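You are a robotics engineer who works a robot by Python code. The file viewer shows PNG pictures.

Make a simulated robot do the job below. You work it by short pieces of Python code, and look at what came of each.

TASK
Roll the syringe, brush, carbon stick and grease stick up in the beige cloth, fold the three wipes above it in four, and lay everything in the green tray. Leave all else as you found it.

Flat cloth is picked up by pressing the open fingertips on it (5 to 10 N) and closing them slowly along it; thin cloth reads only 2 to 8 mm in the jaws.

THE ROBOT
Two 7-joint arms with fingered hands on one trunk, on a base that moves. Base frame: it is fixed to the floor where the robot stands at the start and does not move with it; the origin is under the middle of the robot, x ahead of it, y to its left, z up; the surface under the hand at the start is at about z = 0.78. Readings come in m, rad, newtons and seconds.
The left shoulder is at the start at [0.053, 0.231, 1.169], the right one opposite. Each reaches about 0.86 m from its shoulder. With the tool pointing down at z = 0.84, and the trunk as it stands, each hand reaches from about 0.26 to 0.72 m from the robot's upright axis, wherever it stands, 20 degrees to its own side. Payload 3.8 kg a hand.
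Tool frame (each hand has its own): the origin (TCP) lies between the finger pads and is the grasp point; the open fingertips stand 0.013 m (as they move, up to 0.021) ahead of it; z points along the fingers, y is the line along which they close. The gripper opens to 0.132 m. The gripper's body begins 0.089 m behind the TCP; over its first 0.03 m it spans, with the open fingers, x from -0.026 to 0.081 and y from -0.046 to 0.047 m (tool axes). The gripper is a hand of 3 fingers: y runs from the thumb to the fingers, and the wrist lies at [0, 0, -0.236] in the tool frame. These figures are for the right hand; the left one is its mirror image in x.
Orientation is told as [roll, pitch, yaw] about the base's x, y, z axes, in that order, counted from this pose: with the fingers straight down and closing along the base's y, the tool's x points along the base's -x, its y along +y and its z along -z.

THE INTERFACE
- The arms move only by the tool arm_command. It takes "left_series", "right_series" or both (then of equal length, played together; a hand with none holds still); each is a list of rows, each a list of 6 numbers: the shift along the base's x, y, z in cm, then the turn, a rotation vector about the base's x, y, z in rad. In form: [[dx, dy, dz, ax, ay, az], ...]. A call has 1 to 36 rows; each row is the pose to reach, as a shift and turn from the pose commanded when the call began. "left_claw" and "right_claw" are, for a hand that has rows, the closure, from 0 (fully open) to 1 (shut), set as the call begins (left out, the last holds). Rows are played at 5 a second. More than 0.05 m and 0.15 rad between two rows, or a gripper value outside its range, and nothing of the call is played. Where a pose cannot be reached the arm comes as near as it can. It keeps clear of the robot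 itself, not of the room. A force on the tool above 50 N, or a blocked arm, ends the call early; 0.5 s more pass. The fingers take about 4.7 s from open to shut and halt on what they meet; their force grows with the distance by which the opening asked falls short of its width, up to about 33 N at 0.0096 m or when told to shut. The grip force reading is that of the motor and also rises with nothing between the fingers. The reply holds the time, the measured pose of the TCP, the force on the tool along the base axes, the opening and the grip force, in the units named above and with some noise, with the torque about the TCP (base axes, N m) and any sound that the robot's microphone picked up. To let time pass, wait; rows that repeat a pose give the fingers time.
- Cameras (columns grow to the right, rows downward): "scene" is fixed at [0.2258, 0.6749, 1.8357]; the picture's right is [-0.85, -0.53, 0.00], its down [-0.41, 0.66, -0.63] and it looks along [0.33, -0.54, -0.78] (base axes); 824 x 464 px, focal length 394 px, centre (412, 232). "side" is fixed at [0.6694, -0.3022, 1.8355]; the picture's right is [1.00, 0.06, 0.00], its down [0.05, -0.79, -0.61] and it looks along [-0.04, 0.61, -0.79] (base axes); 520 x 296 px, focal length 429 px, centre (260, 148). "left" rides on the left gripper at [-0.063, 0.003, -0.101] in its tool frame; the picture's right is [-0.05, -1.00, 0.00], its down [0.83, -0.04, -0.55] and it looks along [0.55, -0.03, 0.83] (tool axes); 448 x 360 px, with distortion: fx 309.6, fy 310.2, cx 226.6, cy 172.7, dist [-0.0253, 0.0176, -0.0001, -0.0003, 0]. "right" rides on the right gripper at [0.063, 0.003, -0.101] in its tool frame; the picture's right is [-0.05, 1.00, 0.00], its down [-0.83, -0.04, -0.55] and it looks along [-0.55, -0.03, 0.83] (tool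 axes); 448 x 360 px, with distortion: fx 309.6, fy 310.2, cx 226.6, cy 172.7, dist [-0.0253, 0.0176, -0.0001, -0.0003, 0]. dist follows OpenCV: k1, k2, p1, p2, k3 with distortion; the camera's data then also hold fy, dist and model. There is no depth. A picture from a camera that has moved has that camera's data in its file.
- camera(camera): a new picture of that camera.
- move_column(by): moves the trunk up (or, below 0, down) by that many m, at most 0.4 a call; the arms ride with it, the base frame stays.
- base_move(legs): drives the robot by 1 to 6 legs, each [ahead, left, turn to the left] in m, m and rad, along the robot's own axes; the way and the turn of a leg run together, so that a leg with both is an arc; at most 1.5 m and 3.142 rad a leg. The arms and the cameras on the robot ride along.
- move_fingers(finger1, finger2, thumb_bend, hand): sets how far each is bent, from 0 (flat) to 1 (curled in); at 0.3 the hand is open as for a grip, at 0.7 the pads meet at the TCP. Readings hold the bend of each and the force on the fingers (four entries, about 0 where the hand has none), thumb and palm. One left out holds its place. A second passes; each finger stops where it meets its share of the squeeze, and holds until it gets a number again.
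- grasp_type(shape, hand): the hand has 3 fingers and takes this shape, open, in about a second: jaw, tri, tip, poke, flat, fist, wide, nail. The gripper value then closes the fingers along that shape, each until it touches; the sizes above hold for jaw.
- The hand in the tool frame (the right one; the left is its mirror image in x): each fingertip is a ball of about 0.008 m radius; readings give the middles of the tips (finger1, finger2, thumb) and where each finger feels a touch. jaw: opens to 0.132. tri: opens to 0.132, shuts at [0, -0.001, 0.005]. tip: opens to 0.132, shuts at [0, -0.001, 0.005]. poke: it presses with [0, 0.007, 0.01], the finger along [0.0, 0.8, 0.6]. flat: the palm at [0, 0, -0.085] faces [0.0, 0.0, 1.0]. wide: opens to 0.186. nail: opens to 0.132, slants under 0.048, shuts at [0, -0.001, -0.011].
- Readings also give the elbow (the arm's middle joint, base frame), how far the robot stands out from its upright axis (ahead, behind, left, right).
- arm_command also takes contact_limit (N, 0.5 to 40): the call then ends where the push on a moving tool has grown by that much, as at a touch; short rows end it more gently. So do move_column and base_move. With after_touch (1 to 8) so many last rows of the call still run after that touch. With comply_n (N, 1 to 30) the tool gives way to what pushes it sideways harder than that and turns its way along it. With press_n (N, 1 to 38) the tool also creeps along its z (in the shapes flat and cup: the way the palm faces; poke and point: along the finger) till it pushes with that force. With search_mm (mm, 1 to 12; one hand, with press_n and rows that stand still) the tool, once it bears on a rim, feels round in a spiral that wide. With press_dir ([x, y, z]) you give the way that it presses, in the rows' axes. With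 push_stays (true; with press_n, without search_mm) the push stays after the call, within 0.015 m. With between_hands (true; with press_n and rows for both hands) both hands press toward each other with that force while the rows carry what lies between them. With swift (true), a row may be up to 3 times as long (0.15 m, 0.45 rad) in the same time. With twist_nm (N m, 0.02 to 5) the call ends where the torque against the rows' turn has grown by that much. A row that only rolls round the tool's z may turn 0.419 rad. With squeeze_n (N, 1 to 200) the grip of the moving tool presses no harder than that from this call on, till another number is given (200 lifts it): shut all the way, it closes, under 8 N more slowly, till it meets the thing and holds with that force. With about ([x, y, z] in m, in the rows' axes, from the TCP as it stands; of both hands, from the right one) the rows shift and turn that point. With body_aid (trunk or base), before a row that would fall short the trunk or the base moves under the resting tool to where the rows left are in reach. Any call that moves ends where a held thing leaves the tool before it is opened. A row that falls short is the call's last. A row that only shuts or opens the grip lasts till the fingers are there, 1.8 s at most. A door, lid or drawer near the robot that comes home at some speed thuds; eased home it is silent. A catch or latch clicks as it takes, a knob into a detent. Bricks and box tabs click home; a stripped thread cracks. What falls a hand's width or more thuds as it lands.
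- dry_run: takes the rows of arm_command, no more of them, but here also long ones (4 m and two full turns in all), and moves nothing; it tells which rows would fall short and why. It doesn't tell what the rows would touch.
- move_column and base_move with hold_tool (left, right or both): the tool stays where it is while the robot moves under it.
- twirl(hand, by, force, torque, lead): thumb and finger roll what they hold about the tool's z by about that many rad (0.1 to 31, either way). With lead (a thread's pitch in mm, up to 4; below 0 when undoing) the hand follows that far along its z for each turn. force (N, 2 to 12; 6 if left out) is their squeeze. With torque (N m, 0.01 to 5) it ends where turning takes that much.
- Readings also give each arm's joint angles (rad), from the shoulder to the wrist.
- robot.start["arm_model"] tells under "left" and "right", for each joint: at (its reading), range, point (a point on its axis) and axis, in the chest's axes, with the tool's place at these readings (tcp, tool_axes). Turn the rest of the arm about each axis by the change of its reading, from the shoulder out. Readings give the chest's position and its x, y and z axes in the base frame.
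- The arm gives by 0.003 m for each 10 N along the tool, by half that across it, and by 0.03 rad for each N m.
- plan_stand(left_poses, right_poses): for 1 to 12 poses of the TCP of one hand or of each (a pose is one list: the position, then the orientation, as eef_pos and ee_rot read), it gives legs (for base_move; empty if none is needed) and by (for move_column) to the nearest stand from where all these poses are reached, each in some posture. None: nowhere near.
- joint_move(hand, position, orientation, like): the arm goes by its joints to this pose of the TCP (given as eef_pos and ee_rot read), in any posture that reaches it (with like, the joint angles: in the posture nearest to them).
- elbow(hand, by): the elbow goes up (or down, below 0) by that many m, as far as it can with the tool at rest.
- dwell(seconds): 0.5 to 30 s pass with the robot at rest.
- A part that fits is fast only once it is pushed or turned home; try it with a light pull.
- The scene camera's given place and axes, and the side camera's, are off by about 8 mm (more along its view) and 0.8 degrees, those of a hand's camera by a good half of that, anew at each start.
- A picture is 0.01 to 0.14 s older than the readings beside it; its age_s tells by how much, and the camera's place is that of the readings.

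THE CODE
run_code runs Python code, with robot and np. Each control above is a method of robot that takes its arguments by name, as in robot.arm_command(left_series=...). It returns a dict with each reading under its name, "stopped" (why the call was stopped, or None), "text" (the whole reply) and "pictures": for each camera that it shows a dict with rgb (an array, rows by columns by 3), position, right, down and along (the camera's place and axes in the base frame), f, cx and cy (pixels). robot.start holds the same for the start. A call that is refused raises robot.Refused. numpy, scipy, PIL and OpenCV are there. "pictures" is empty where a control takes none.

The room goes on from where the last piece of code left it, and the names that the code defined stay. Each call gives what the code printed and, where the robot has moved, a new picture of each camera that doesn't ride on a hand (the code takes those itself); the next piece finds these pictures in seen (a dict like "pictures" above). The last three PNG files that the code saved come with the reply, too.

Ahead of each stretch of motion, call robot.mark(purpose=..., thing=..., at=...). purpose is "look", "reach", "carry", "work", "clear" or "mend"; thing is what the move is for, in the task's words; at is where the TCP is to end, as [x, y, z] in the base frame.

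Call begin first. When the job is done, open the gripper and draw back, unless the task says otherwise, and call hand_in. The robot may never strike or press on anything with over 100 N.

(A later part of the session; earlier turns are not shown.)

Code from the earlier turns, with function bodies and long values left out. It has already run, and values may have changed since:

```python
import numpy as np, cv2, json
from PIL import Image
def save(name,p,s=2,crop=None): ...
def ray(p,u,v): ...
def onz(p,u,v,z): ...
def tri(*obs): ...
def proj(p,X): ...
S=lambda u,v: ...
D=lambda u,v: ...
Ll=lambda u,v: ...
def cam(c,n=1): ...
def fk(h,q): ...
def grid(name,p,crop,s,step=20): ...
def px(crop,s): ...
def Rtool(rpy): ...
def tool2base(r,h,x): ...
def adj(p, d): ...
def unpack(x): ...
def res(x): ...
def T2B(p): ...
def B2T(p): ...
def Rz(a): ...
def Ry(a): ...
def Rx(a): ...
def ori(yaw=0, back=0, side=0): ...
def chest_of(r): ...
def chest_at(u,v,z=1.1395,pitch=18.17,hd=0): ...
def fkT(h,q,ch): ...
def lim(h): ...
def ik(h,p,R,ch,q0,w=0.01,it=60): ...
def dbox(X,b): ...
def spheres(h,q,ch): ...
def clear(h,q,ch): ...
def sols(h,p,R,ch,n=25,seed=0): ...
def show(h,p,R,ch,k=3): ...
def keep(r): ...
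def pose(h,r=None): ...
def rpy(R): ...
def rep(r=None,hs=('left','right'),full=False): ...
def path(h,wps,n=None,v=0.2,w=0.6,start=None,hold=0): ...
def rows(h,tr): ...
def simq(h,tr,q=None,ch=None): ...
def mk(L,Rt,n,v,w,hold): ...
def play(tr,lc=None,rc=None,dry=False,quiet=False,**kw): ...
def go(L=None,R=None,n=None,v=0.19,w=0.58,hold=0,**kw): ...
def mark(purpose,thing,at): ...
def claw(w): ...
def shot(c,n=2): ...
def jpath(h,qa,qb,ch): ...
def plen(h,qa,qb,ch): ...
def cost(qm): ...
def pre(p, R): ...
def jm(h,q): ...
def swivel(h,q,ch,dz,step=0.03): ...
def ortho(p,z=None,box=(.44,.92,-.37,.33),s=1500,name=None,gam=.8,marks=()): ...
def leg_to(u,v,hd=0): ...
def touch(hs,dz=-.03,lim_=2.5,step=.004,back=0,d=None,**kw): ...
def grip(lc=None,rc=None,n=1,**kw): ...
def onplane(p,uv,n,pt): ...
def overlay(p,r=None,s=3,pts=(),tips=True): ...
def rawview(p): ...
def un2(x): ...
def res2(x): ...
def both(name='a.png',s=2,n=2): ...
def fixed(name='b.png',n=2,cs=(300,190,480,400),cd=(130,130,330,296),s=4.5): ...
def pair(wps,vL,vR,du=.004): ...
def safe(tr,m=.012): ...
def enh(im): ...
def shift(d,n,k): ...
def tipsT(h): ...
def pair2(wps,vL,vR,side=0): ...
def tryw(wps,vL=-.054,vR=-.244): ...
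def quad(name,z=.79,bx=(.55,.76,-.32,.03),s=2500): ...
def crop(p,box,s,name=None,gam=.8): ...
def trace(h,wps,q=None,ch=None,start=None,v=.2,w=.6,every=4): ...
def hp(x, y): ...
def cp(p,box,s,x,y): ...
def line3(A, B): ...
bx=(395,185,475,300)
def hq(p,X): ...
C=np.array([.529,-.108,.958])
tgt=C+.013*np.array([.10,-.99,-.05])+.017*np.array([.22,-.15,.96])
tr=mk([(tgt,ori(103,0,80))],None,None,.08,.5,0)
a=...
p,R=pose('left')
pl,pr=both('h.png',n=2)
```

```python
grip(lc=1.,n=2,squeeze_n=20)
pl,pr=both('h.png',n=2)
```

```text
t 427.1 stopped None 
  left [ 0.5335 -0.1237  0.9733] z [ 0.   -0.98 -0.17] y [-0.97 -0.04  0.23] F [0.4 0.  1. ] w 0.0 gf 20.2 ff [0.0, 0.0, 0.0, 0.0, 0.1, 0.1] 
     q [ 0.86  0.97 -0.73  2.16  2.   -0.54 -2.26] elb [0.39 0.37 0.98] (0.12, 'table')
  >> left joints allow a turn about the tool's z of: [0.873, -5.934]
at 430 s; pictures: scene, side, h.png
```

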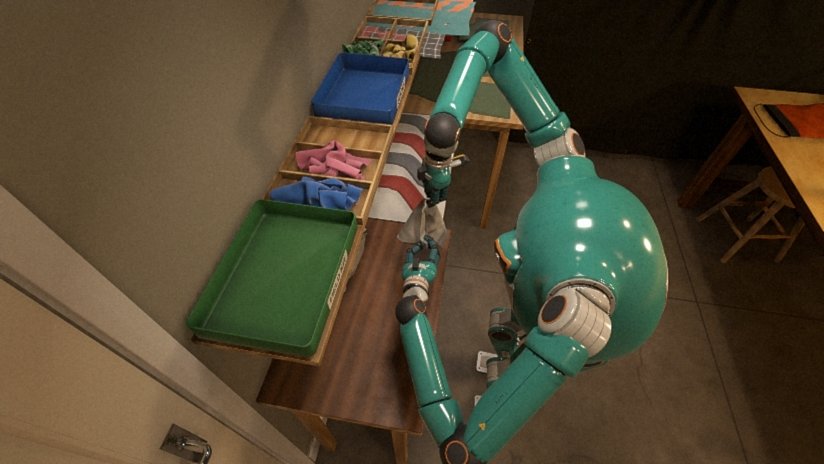

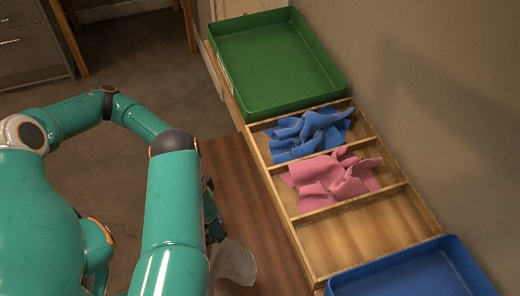

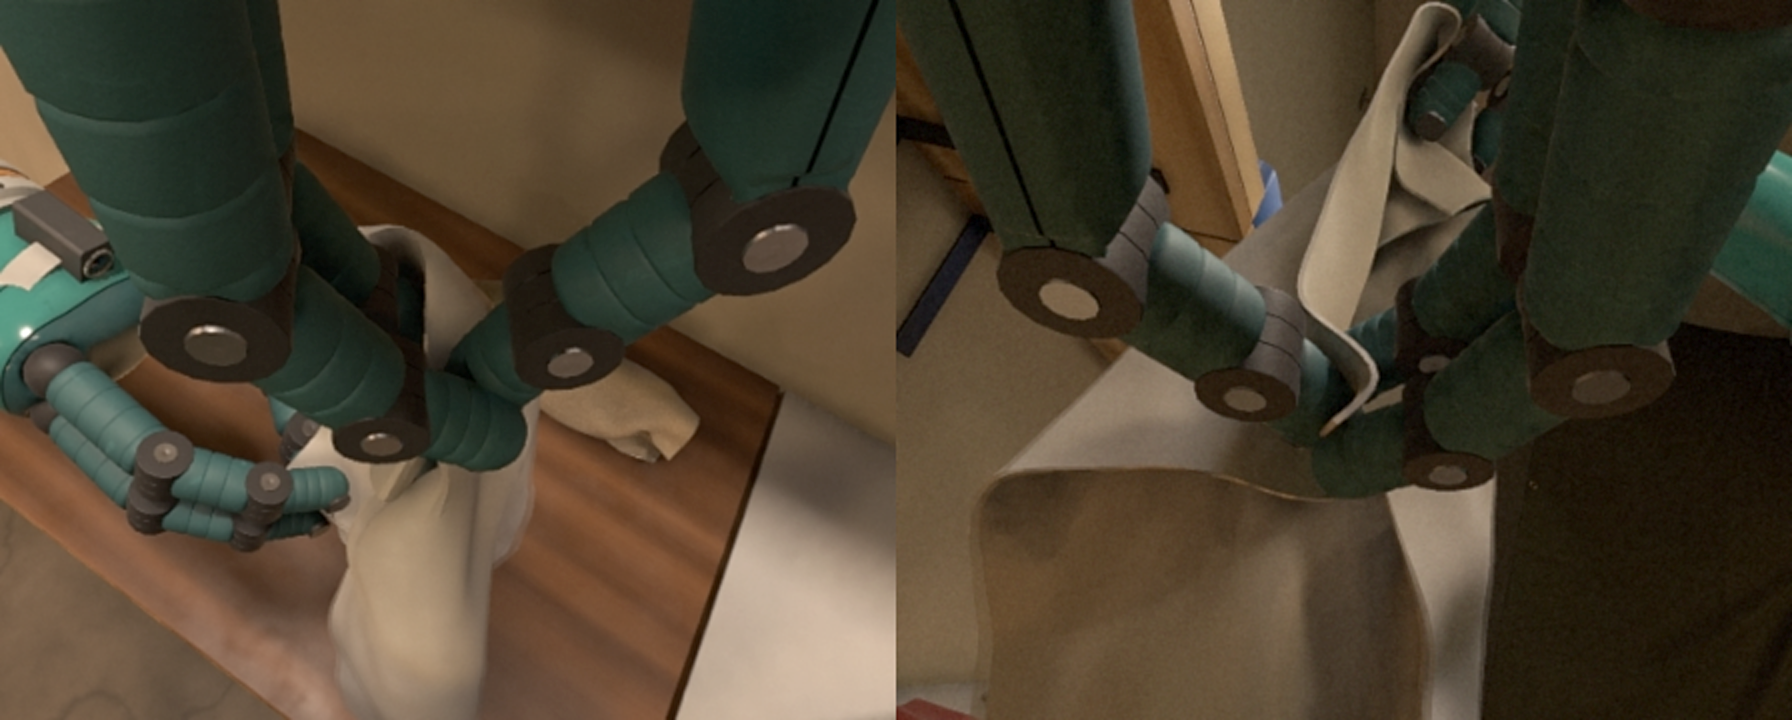

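```python
mark('work','white wipe',[.53,-.045,1.14])
pR,RR=pose('right')
tr=mk([([.534,-.085,1.015],ori(100,0,65)),([.532,-.055,1.08],ori(95,0,45)),([.53,-.048,1.14],ori(90,0,30))],[([.53,-.17,1.13],Rz(20)@RR)],None,.13,.55,0)
if safe(tr):
    play(tr)
    pl,pr=both('g.png',n=1)
    qR,t=trace('right',[([.53,-.20,1.15],ori(62,5,-8)),([.53,-.25,1.08],ori(78,0,-40)),([.53,-.22,.95],ori(90,0,-80))],every=4)
```

```text
sim left 11 (array([ 1.84,  1.16, -0.79,  2.06,  2.08, -1.43, -1.7 ]), array([0.47, 0.34, 1.22]), (0.079, 'shelf'), np.float64(0.0002))
  sim right 11 (array([ 2.63,  1.01, -1.67,  1.98,  2.19, -1.48, -1.14]), array([ 0.43, -0.44,  1.39]), (0.093, 'shelf'), np.float64(0.0001))
t 433.3 stopped None 
  left [ 0.5299 -0.0477  1.1404] z [ 0.   -0.5  -0.87] y [-1.    0.   -0.01] F [-0.1  0.1  0.5] w 0.0 gf 20.5 ff [0.0, 0.0, 0.0, 0.0, 0.0, 0.1] 
     q [ 1.83  1.16 -0.79  2.06  2.07 -1.43 -1.7 ] elb [0.47 0.34 1.22] (0.092, 'shelf')
  right [ 0.5297 -0.1703  1.1307] z [ 0.12 -0.08 -0.99] y [-0.81  0.57 -0.14] F [ 0.3 -0.2 -0.5] w 0.0 gf 20.4 ff [0.0, 0.0, 0.1, 0.0, 0.0, 0.1] 
     q [ 2.64  1.01 -1.68  1.98  2.19 -1.48 -1.13] elb [ 0.43 -0.44  1.39] (0.105, 'shelf')
  >> left joints allow a turn about the tool's z of: [1.396, -5.236] | right joints allow a turn about the tool's z of: [4.363, -2.094]
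   0 [ 0.53  -0.173  1.134] [ 2.64  1.03 -1.67  1.99  2.19 -1.48 -1.15] elb [ 0.42 -0.45  1.39] (0.106, 'shelf') 0.0001
   4 [ 0.53  -0.217  1.142] [ 2.5   1.41 -1.58  2.11  2.25 -1.33 -1.52] elb [ 0.38 -0.55  1.33] (0.104, 'shelf') 0.0
   8 [ 0.53  -0.25   1.082] [ 2.17  1.72 -1.61  2.21  2.42 -1.01 -2.16] elb [ 0.32 -0.62  1.27] (0.082, 'shelf') 0.0
   12 [ 0.53  -0.242  1.01 ] [ 1.23  1.75 -1.1   2.22  2.81 -0.7  -2.98] elb [ 0.31 -0.64  1.2 ] (0.09, 'shelf') 0.0001
   16 [ 0.53 -0.22  0.95] [ 0.43  1.17 -0.32  2.05  2.45 -0.89 -2.98] elb [ 0.28 -0.62  1.  ] (0.095, 'table') 0.0
right 17 worst (0.082, 'shelf')
at 435 s; pictures: scene, side, g.png
```

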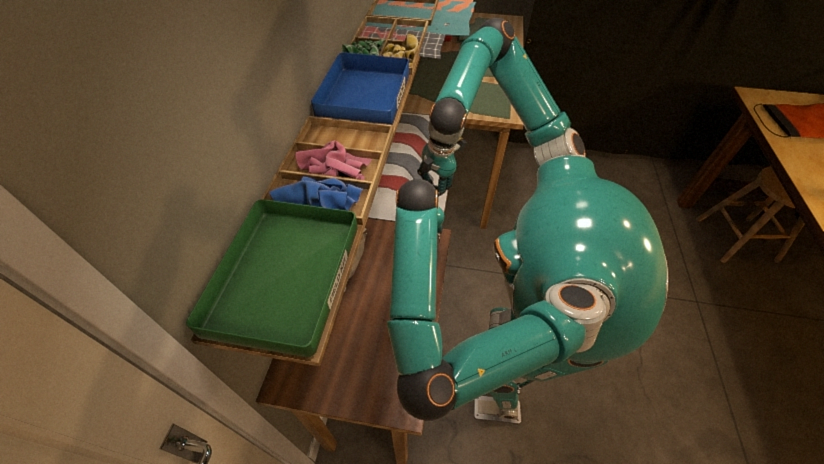

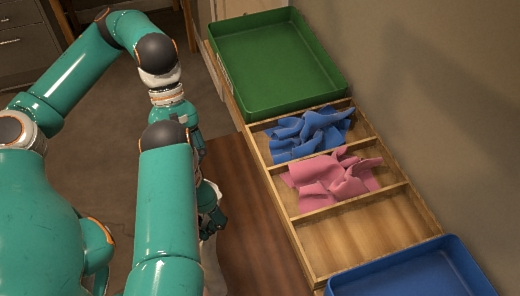

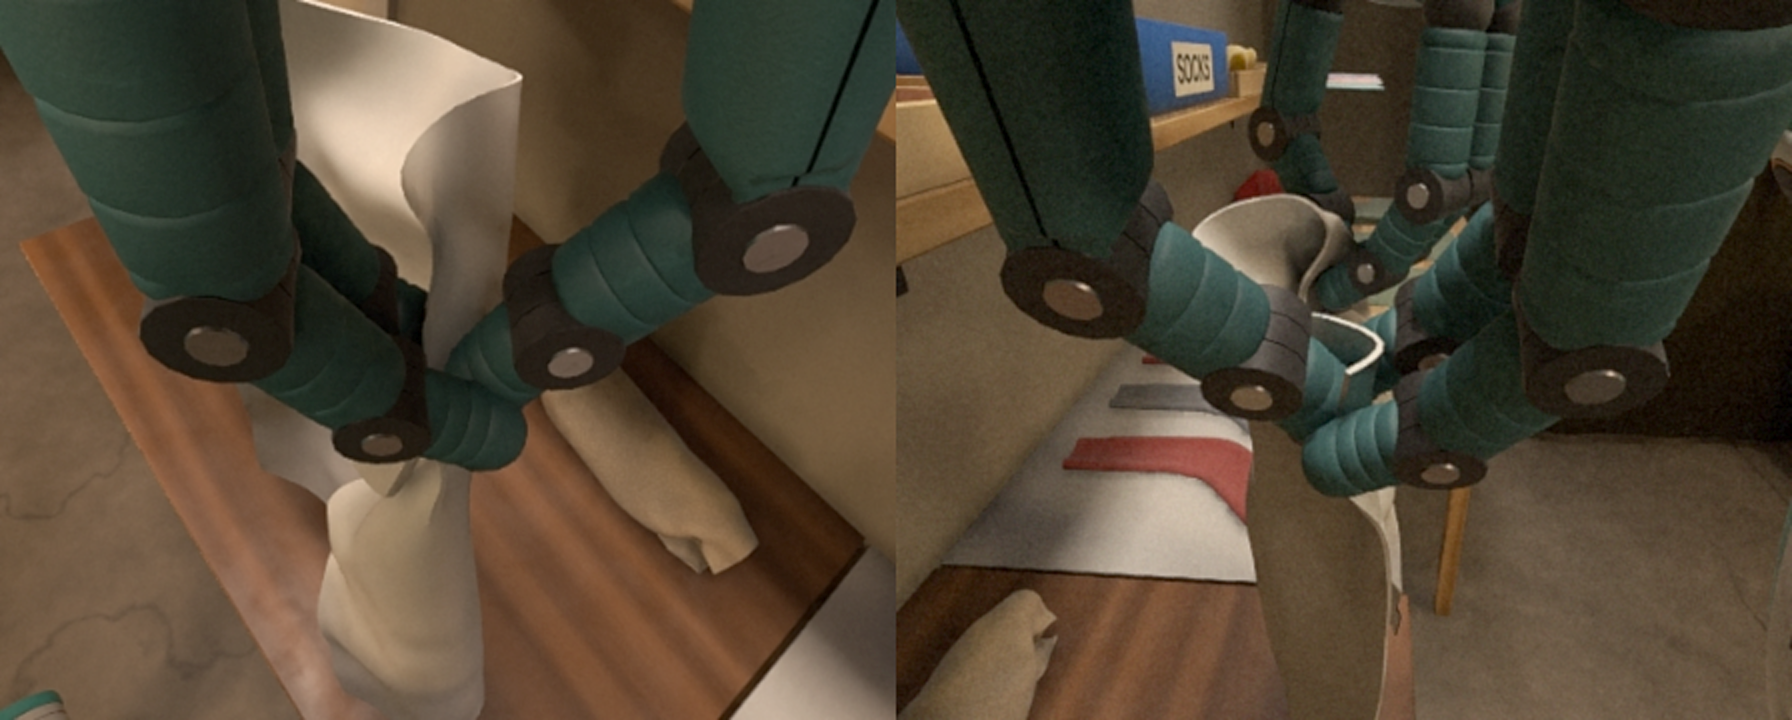

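```python
mark('reach','white wipe',[.53,-.22,.97])
grip(rc=claw(.045),n=3)
tr=mk(None,[([.53,-.205,1.145],ori(60,5,-8)),([.53,-.255,1.08],ori(68,0,-40)),([.53,-.225,.97],ori(75,0,-76))],None,.16,.6,0)
if safe(tr):
    play(tr)
```

```text
t 436.0 stopped None 
  right [ 0.5297 -0.1705  1.1307] z [ 0.12 -0.08 -0.99] y [-0.81  0.57 -0.14] F [ 0.4  0.  -0.3] w 0.0441 gf 0.1 ff [0.1, 0.1, 0.1, 0.0, 0.0, 0.0] 
     q [ 2.64  1.01 -1.68  1.98  2.19 -1.48 -1.13] elb [ 0.43 -0.44  1.39] (0.105, 'shelf')
  >> right joints allow a turn about the tool's z of: [4.363, -2.094]
  sim right 16 (array([ 0.71,  1.5 , -0.7 ,  2.12,  2.82, -0.73, -2.98]), array([ 0.31, -0.64,  1.11]), (0.082, 'shelf'), np.float64(0.0001))
t 440.5 stopped None 
  right [ 0.53   -0.2245  0.9696] z [ 0.    0.97 -0.24] y [-0.97  0.06  0.24] F [ 3.4  0.6 -2.4] w 0.0438 gf 0.1 ff [0.1, 0.0, 0.1, 0.1, 0.1, 0.1] 
     q [ 0.72  1.5  -0.71  2.12  2.83 -0.73 -3.  ] elb [ 0.31 -0.64  1.11] (0.124, 'shelf')
  >> right joints allow a turn about the tool's z of: [5.934, -0.698]
at 441 s; pictures: scene, side
```

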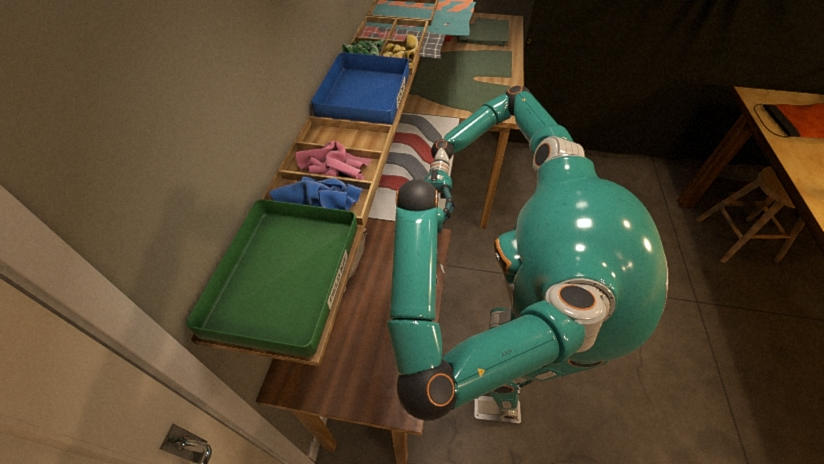

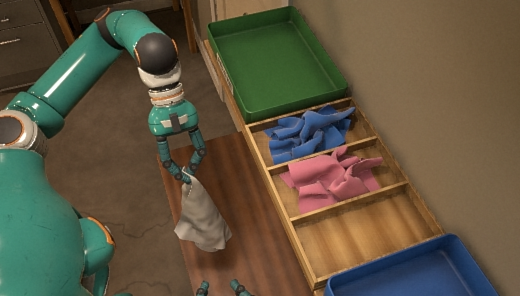

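```python
pl,pr=both('h.png',n=3);a=shot('scene',4);b=shot('side',4)
bx=(385,185,465,300);bs=(170,170,260,296)
A=crop(a,bx,8);B=crop(b,bs,920/126)
Image.fromarray(np.hstack([A,B[:A.shape[0]]])).save('a.png')
```

```text
at 445 s; pictures: h.png, a.png
```

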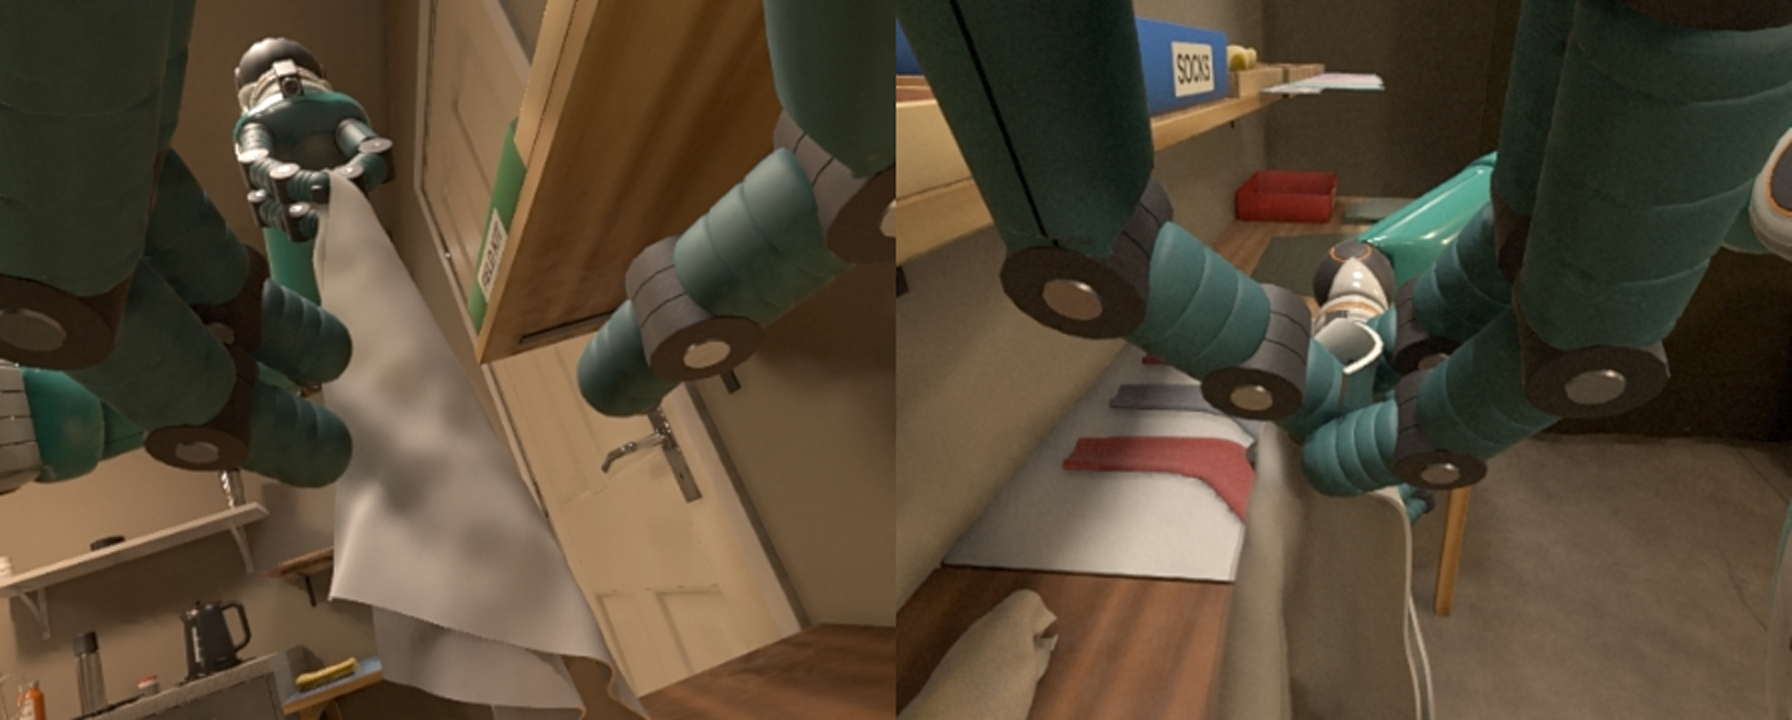

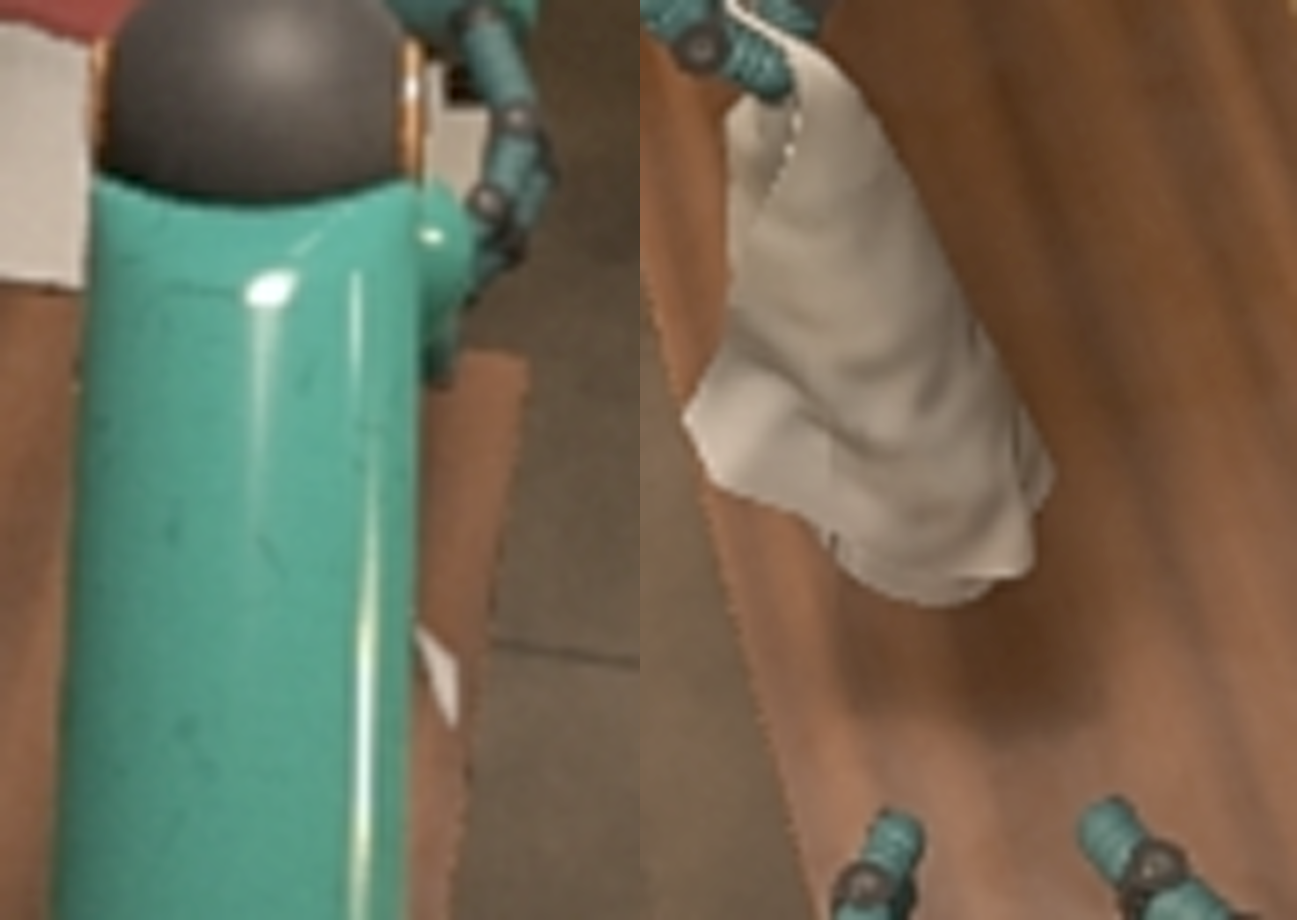

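```python
k=920/126
sb=lambda x,y: cp(b,bs,k,x-640,y)
C,e=tri(hp(330,597),sb(683,418));print(C,e, C-pose('left')[0],np.linalg.norm(C-pose('left')[0]))
print('up',line3((hp(330,597),hp(338,490)),(sb(683,418),sb(725,345))))
print('side',line3((hp(330,597),hp(400,607)),(sb(683,418),sb(712,480))))
for q in ((712,480),(800,512),(860,580)):
    o,d=ray(*sb(*q));pts=np.array([o+d*(z-o[2])/d[2] for z in(.90,.92,.94)]);print(q,np.round(pts,3).tolist(),hq(pr,pts).tolist())
print(hq(pr,np.array(tipsT('left'))))
r=keep(robot.dwell(seconds=.5));rep(r)
```

```text
[ 0.4778 -0.046   0.9434] [0.001178846898934445, 0.0011788468989344855] [-0.0522  0.0018 -0.1967] 0.20354978018638223
up (array([-0.3312,  0.1705, -0.928 ]), np.float64(44.53829805536074))
side (array([-0.1512,  0.9868,  0.0587]), np.float64(61.74296996873282))
(712, 480) [[0.479, -0.047, 0.9], [0.48, -0.058, 0.92], [0.48, -0.068, 0.94]] [[356.0, 702.0], [343.0, 654.0], [330.0, 604.0]]
(800, 512) [[0.503, -0.068, 0.9], [0.503, -0.078, 0.92], [0.503, -0.088, 0.94]] [[413.0, 689.0], [399.0, 638.0], [384.0, 586.0]]
(860, 580) [[0.515, -0.097, 0.9], [0.515, -0.107, 0.92], [0.515, -0.116, 0.94]] [[449.0, 688.0], [433.0, 632.0], [416.0, 573.0]]
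[[335. 226.]
 [324. 189.]
 [338. 205.]]
t 445.3 stopped None 
  left [ 0.5301 -0.0479  1.14  ] z [ 0.01 -0.5  -0.87] y [-1.    0.   -0.01] F [0.1 0.1 0. ] w 0.0 gf 20.1 ff [0.0, 0.0, 0.1, 0.0, 0.1, 0.0] 
     q [ 1.83  1.16 -0.79  2.06  2.07 -1.43 -1.7 ] elb [0.47 0.34 1.22] (0.091, 'shelf')
  right [ 0.5302 -0.2245  0.9696] z [ 0.    0.97 -0.24] y [-0.97  0.06  0.24] F [ 3.4  0.4 -2.2] w 0.0438 gf 0.1 ff [0.1, 0.0, 0.1, 0.0, 0.0, 0.0] 
     q [ 0.72  1.5  -0.71  2.12  2.83 -0.72 -3.  ] elb [ 0.31 -0.64  1.11] (0.124, 'shelf')
at 446 s; pictures: scene, side
```

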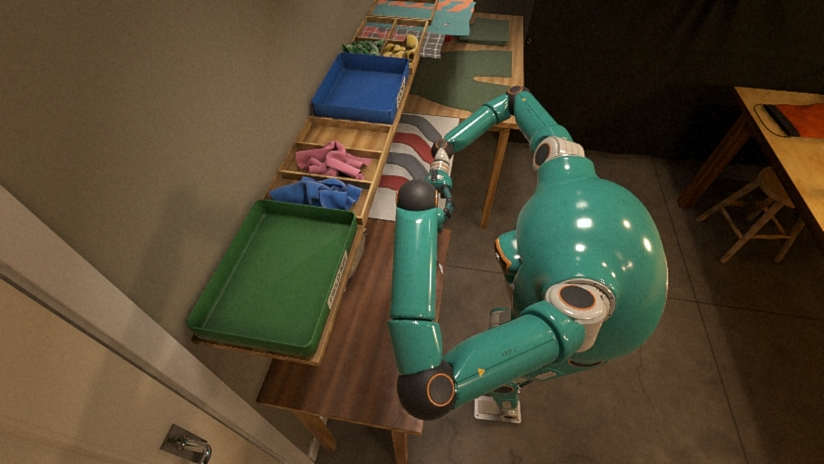

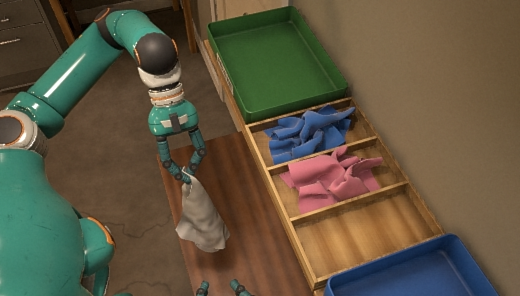

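```python
tr=mk([([.535,-.05,1.15],ori(180,0,-3))],[([.525,-.225,.975],ori(62,0,-72))],None,.15,.6,0)
if safe(tr):
    play(tr)
```

```text
sim left 18 (array([ 2.32,  0.89, -1.25,  1.79,  2.13, -1.77, -0.09]), array([0.48, 0.23, 1.33]), (0.094, 'tray'), np.float64(0.0))
  sim right 18 (array([ 0.82,  1.58, -0.79,  2.17,  2.82, -0.69, -2.71]), array([ 0.32, -0.64,  1.13]), (0.115, 'shelf'), np.float64(0.0))
t 449.7 stopped None 
  left [ 0.5349 -0.0494  1.1498] z [ 0.    0.05 -1.  ] y [ 0.   -1.   -0.05] F [-0.2 -0.   0.2] w 0.0 gf 20.3 ff [0.1, 0.0, 0.1, 0.0, 0.1, 0.0] 
     q [ 2.32  0.89 -1.25  1.79  2.13 -1.77 -0.09] elb [0.48 0.23 1.32] (0.098, 'shelf')
  right [ 0.5246 -0.2254  0.9749] z [-0.    0.95 -0.3 ] y [-0.88  0.14  0.45] F [ 3.4  0.2 -2.3] w 0.0438 gf 0.0 ff [0.1, 0.0, 0.0, 0.0, 0.0, 0.0] 
     q [ 0.51  1.35 -0.35  2.14  2.46 -0.83 -2.37] elb [ 0.3  -0.64  1.06] (0.115, 'shelf')
  >> left joints allow a turn about the tool's z of: [2.967, -3.491] | right joints allow a turn about the tool's z of: [5.76, -1.047]
at 450 s; pictures: scene, side
```

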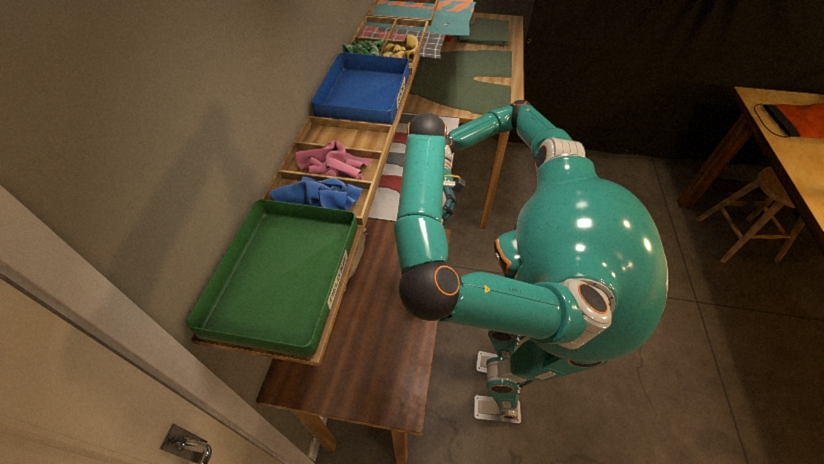

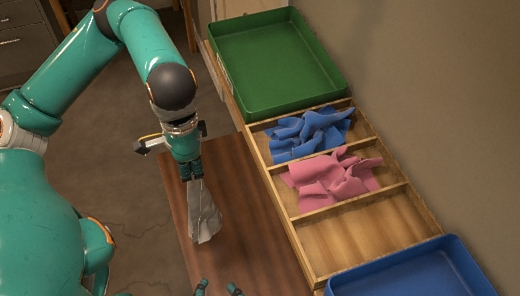

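```python
def look3(bx_=(385,185,465,300),bs_=(170,170,260,296)):
    global pl,pr,a,b,bx,bs,sb,sa
    pl,pr=both('h.png',n=3);a=shot('scene',4);b=shot('side',4);bx=bx_;bs=bs_
    A=crop(a,bx,8);k=A.shape[0]/(bs[3]-bs[1]);B=crop(b,bs,k);w=A.shape[1]
    if B.shape[0]<A.shape[0]: B=np.vstack([B,B[-1:]])
    Image.fromarray(np.hstack([A,B[:A.shape[0]]])).save('a.png')
    sb=lambda x,y: cp(b,bs,k,x-w,y);sa=lambda x,y: cp(a,bx,8,x,y)
look3()
```

```text
at 455 s; pictures: h.png, a.png
```

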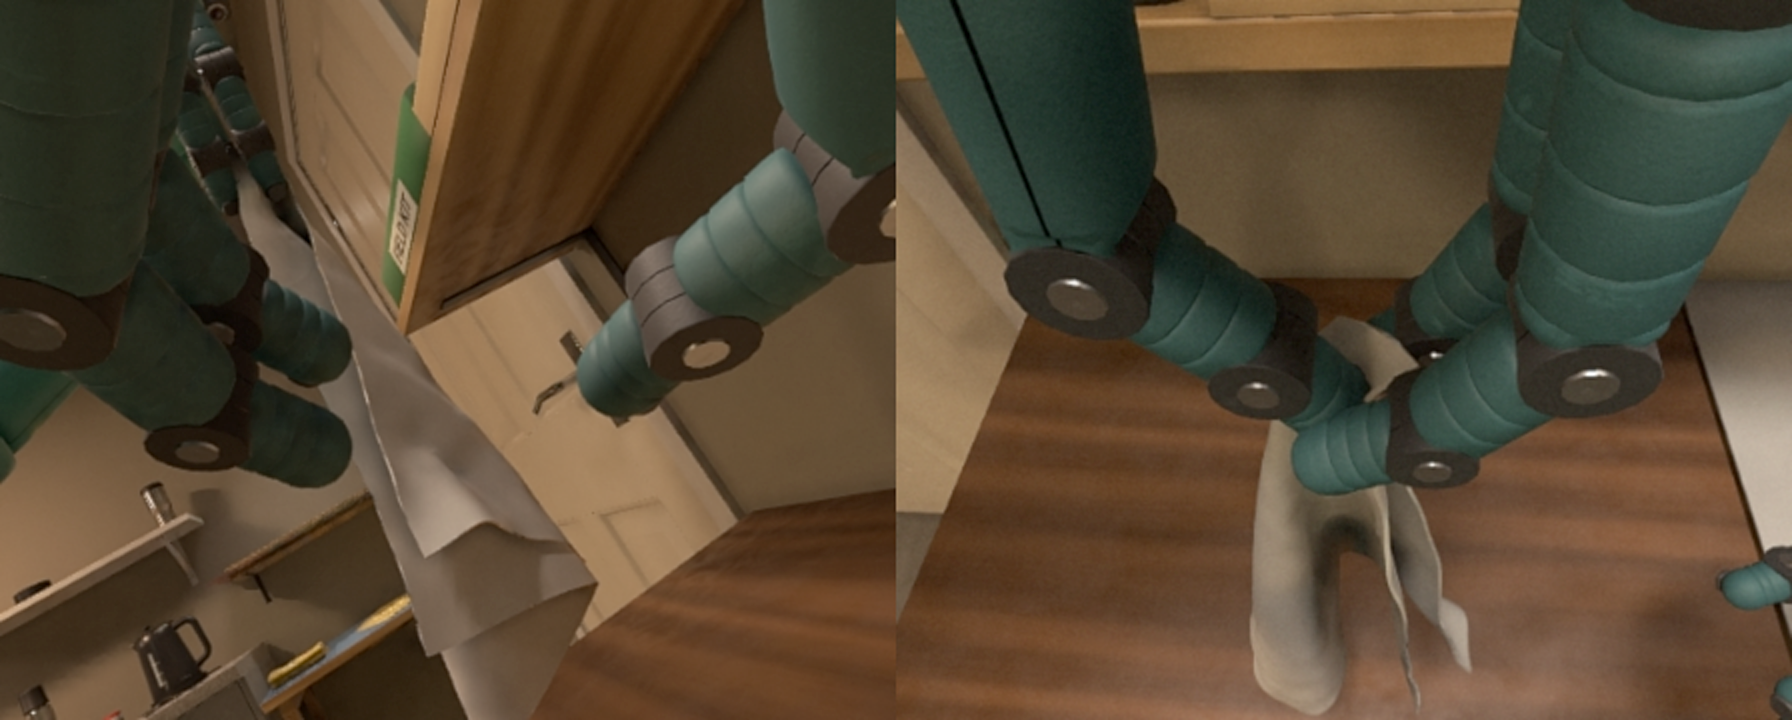

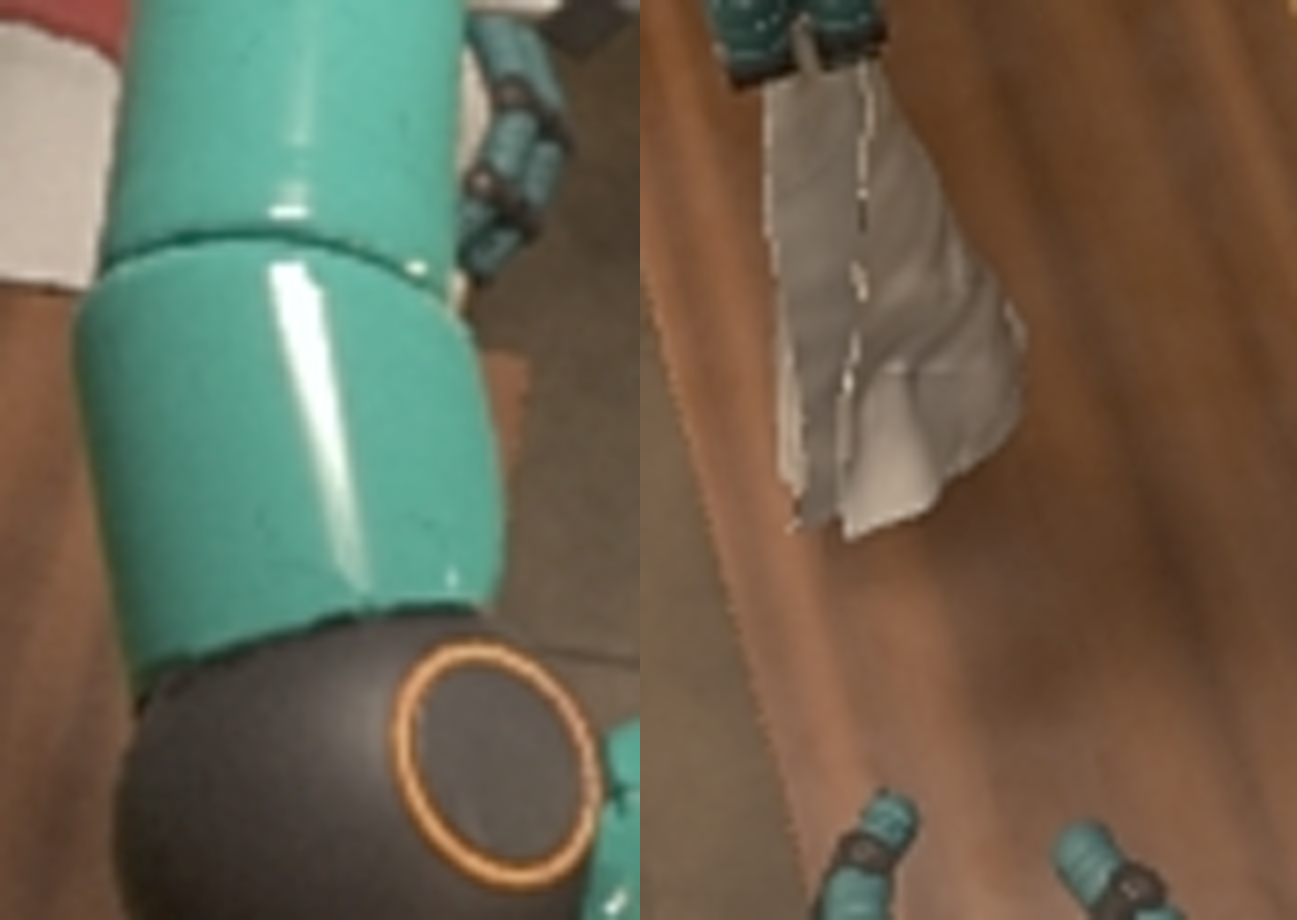

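```python
import inspect
look3()
print(pose('left'),pose('right'))
```

```text
(array([ 0.5349, -0.0494,  1.1498]), array([[ 1.    ,  0.0003,  0.005 ],
       [ 0.0001, -0.9988,  0.05  ],
       [ 0.005 , -0.05  , -0.9987]])) (array([ 0.5246, -0.2254,  0.9749]), array([[-0.4729, -0.8811, -0.0049],
       [-0.2698,  0.1396,  0.9527],
       [-0.8388,  0.4519, -0.3038]]))
at 455 s; pictures: h.png, a.png
```

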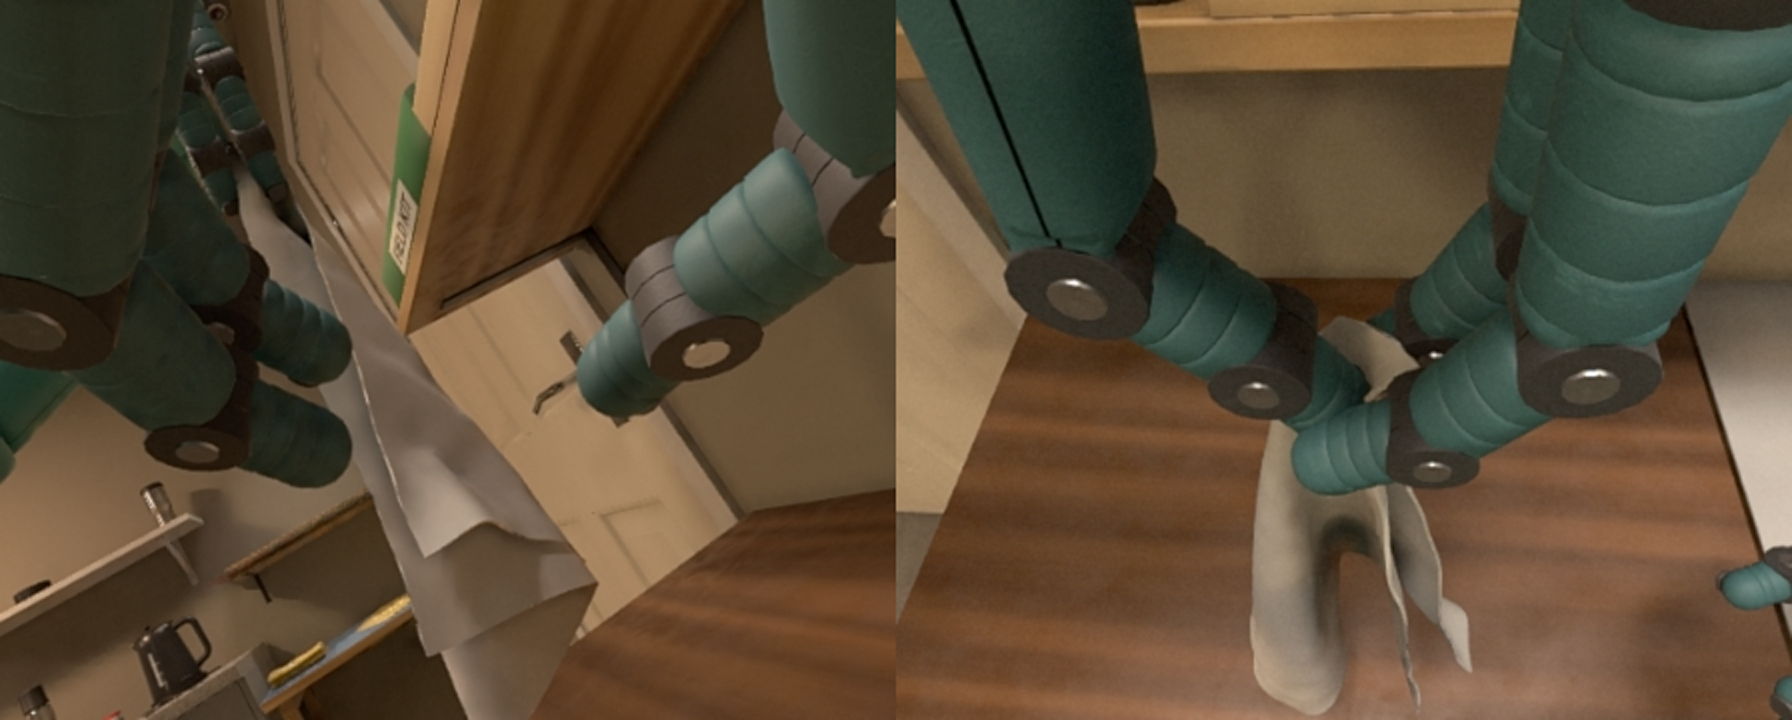

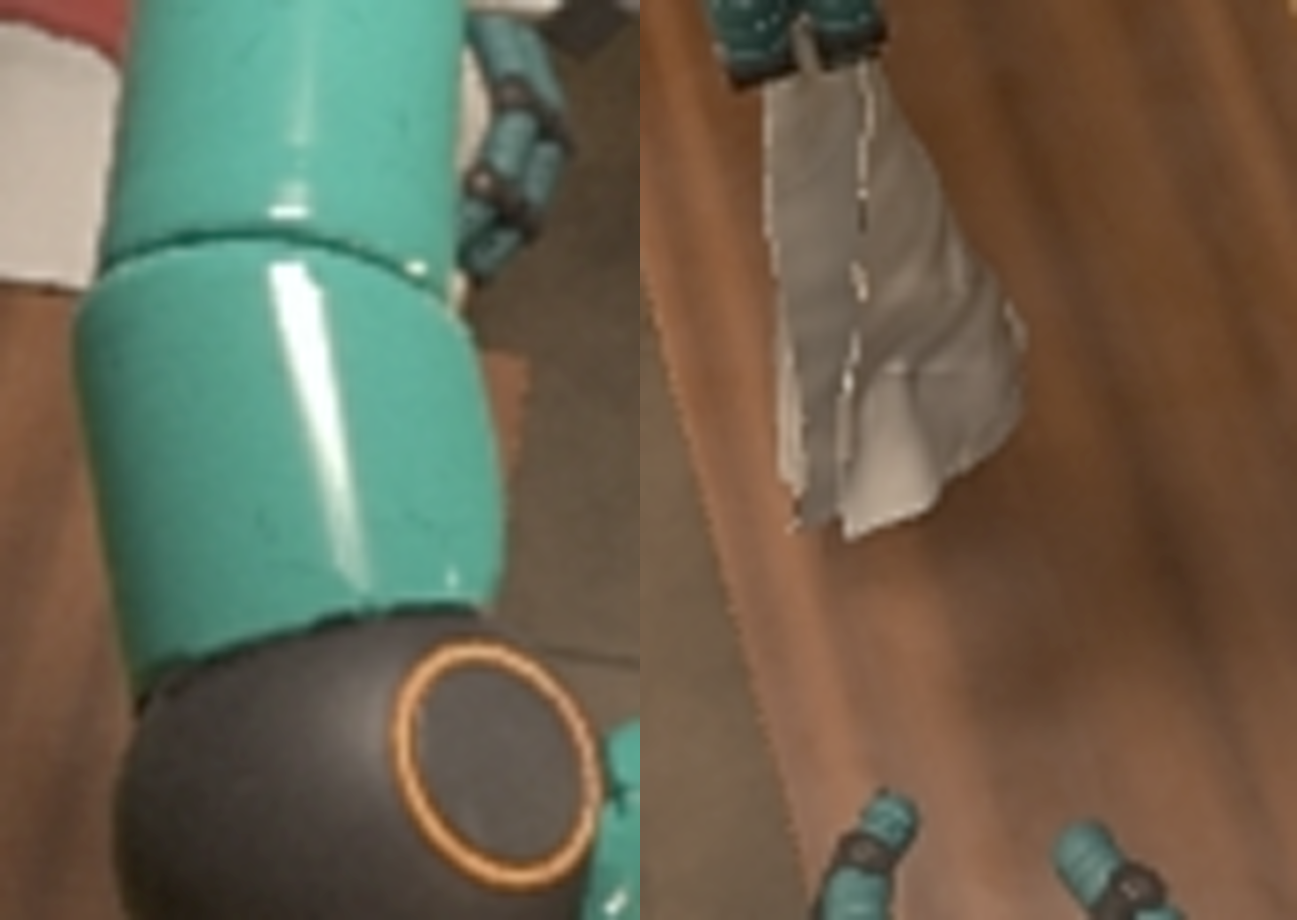

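```python
C2=tri(hp(425,557),hp(1470,672),sb(850,540));C3=tri(hp(427,657),hp(1418,712),sb(797,530))
print('C2',C2,'\nC3',C3)
print('C2 hands only',tri(hp(425,557),hp(1470,672)),'C3',tri(hp(427,657),hp(1418,712)))
print('ridge', tri(hp(490,523),hp(1440,603),sb(935,500)))
rep()
print(robot.start['arm_model']['left'])
fixed('f.png')
```

```text
C2 (array([ 0.5161, -0.1025,  0.9434]), [0.0007238959415259761, 0.0016505248047578634, 0.0017175837847241509]) 
C3 (array([ 0.5015, -0.0792,  0.9105]), [0.0007929282978311326, 0.0013588469552761745, 0.0005998502561264477])
C2 hands only (array([ 0.5165, -0.101 ,  0.9441]), [0.0004773678611260036, 0.00047736786112613326]) C3 (array([ 0.5017, -0.0793,  0.9104]), [0.0010684204139769329, 0.0010684204139769027])
ridge (array([ 0.5459, -0.093 ,  0.9396]), [0.0020805430225170106, 0.004646051431281866, 0.005249487687926479])
t 449.7 stopped None 
  left [ 0.5349 -0.0494  1.1498] z [ 0.    0.05 -1.  ] y [ 0.   -1.   -0.05] F [-0.2 -0.   0.2] w 0.0 gf 20.3 ff [0.1, 0.0, 0.1, 0.0, 0.1, 0.0] 
     q [ 2.32  0.89 -1.25  1.79  2.13 -1.77 -0.09] elb [0.48 0.23 1.32] (0.098, 'shelf')
  right [ 0.5246 -0.2254  0.9749] z [-0.    0.95 -0.3 ] y [-0.88  0.14  0.45] F [ 3.4  0.2 -2.3] w 0.0438 gf 0.0 ff [0.1, 0.0, 0.0, 0.0, 0.0, 0.0] 
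     q [ 0.51  1.35 -0.35  2.14  2.46 -0.83 -2.37] elb [ 0.3  -0.64  1.06] (0.115, 'shelf')
  >> left joints allow a turn about the tool's z of: [2.967, -3.491] | right joints allow a turn about the tool's z of: [5.76, -1.047]
{'at': [2.94454, 0.1384, 1.80642, 1.38579, -2.45917, -2.00556, 0.5243], 'range': [[-1.15192, 2.96706], [-0.40143, 2.56563], [-2.56563, 2.56563], [0.03491, 2.51327], [-2.86234, 2.86234], [-2.00713, 2.00713], [-3.00197, 3.00197]], 'point': [[0.02, 0.1739, 0.0], [0.024, 0.231, 0.0386], [0.0427, 0.1884, 0.1234], [0.094, 0.1154, 0.3328], [0.1259, 0.1729, 0.4077], [0.1847, 0.3326, 0.5173], [0.2022, 0.3326, 0.4651]], 'axis': [[0.0, -0.9553, -0.2955], [-0.9806, -0.0579, 0.1871], [-0.1933, 0.4397, -0.8771], [-0.9462, 0.153, 0.2852], [-0.2907, -0.7891, -0.5412], [0.824, -0.4939, 0.2775], [-0.3186, 0.0011, 0.9479]], 'slides': [False, False, False, False, False, False, False], 'tcp': [0.26, 0.3324, 0.2932], 'tool_axes': [[-0.9479, -0.0077, -0.3186], [-0.0069, 1.0, -0.0035], [0.3186, -0.0011, -0.9479]]}
at 455 s; pictures: f.png
```

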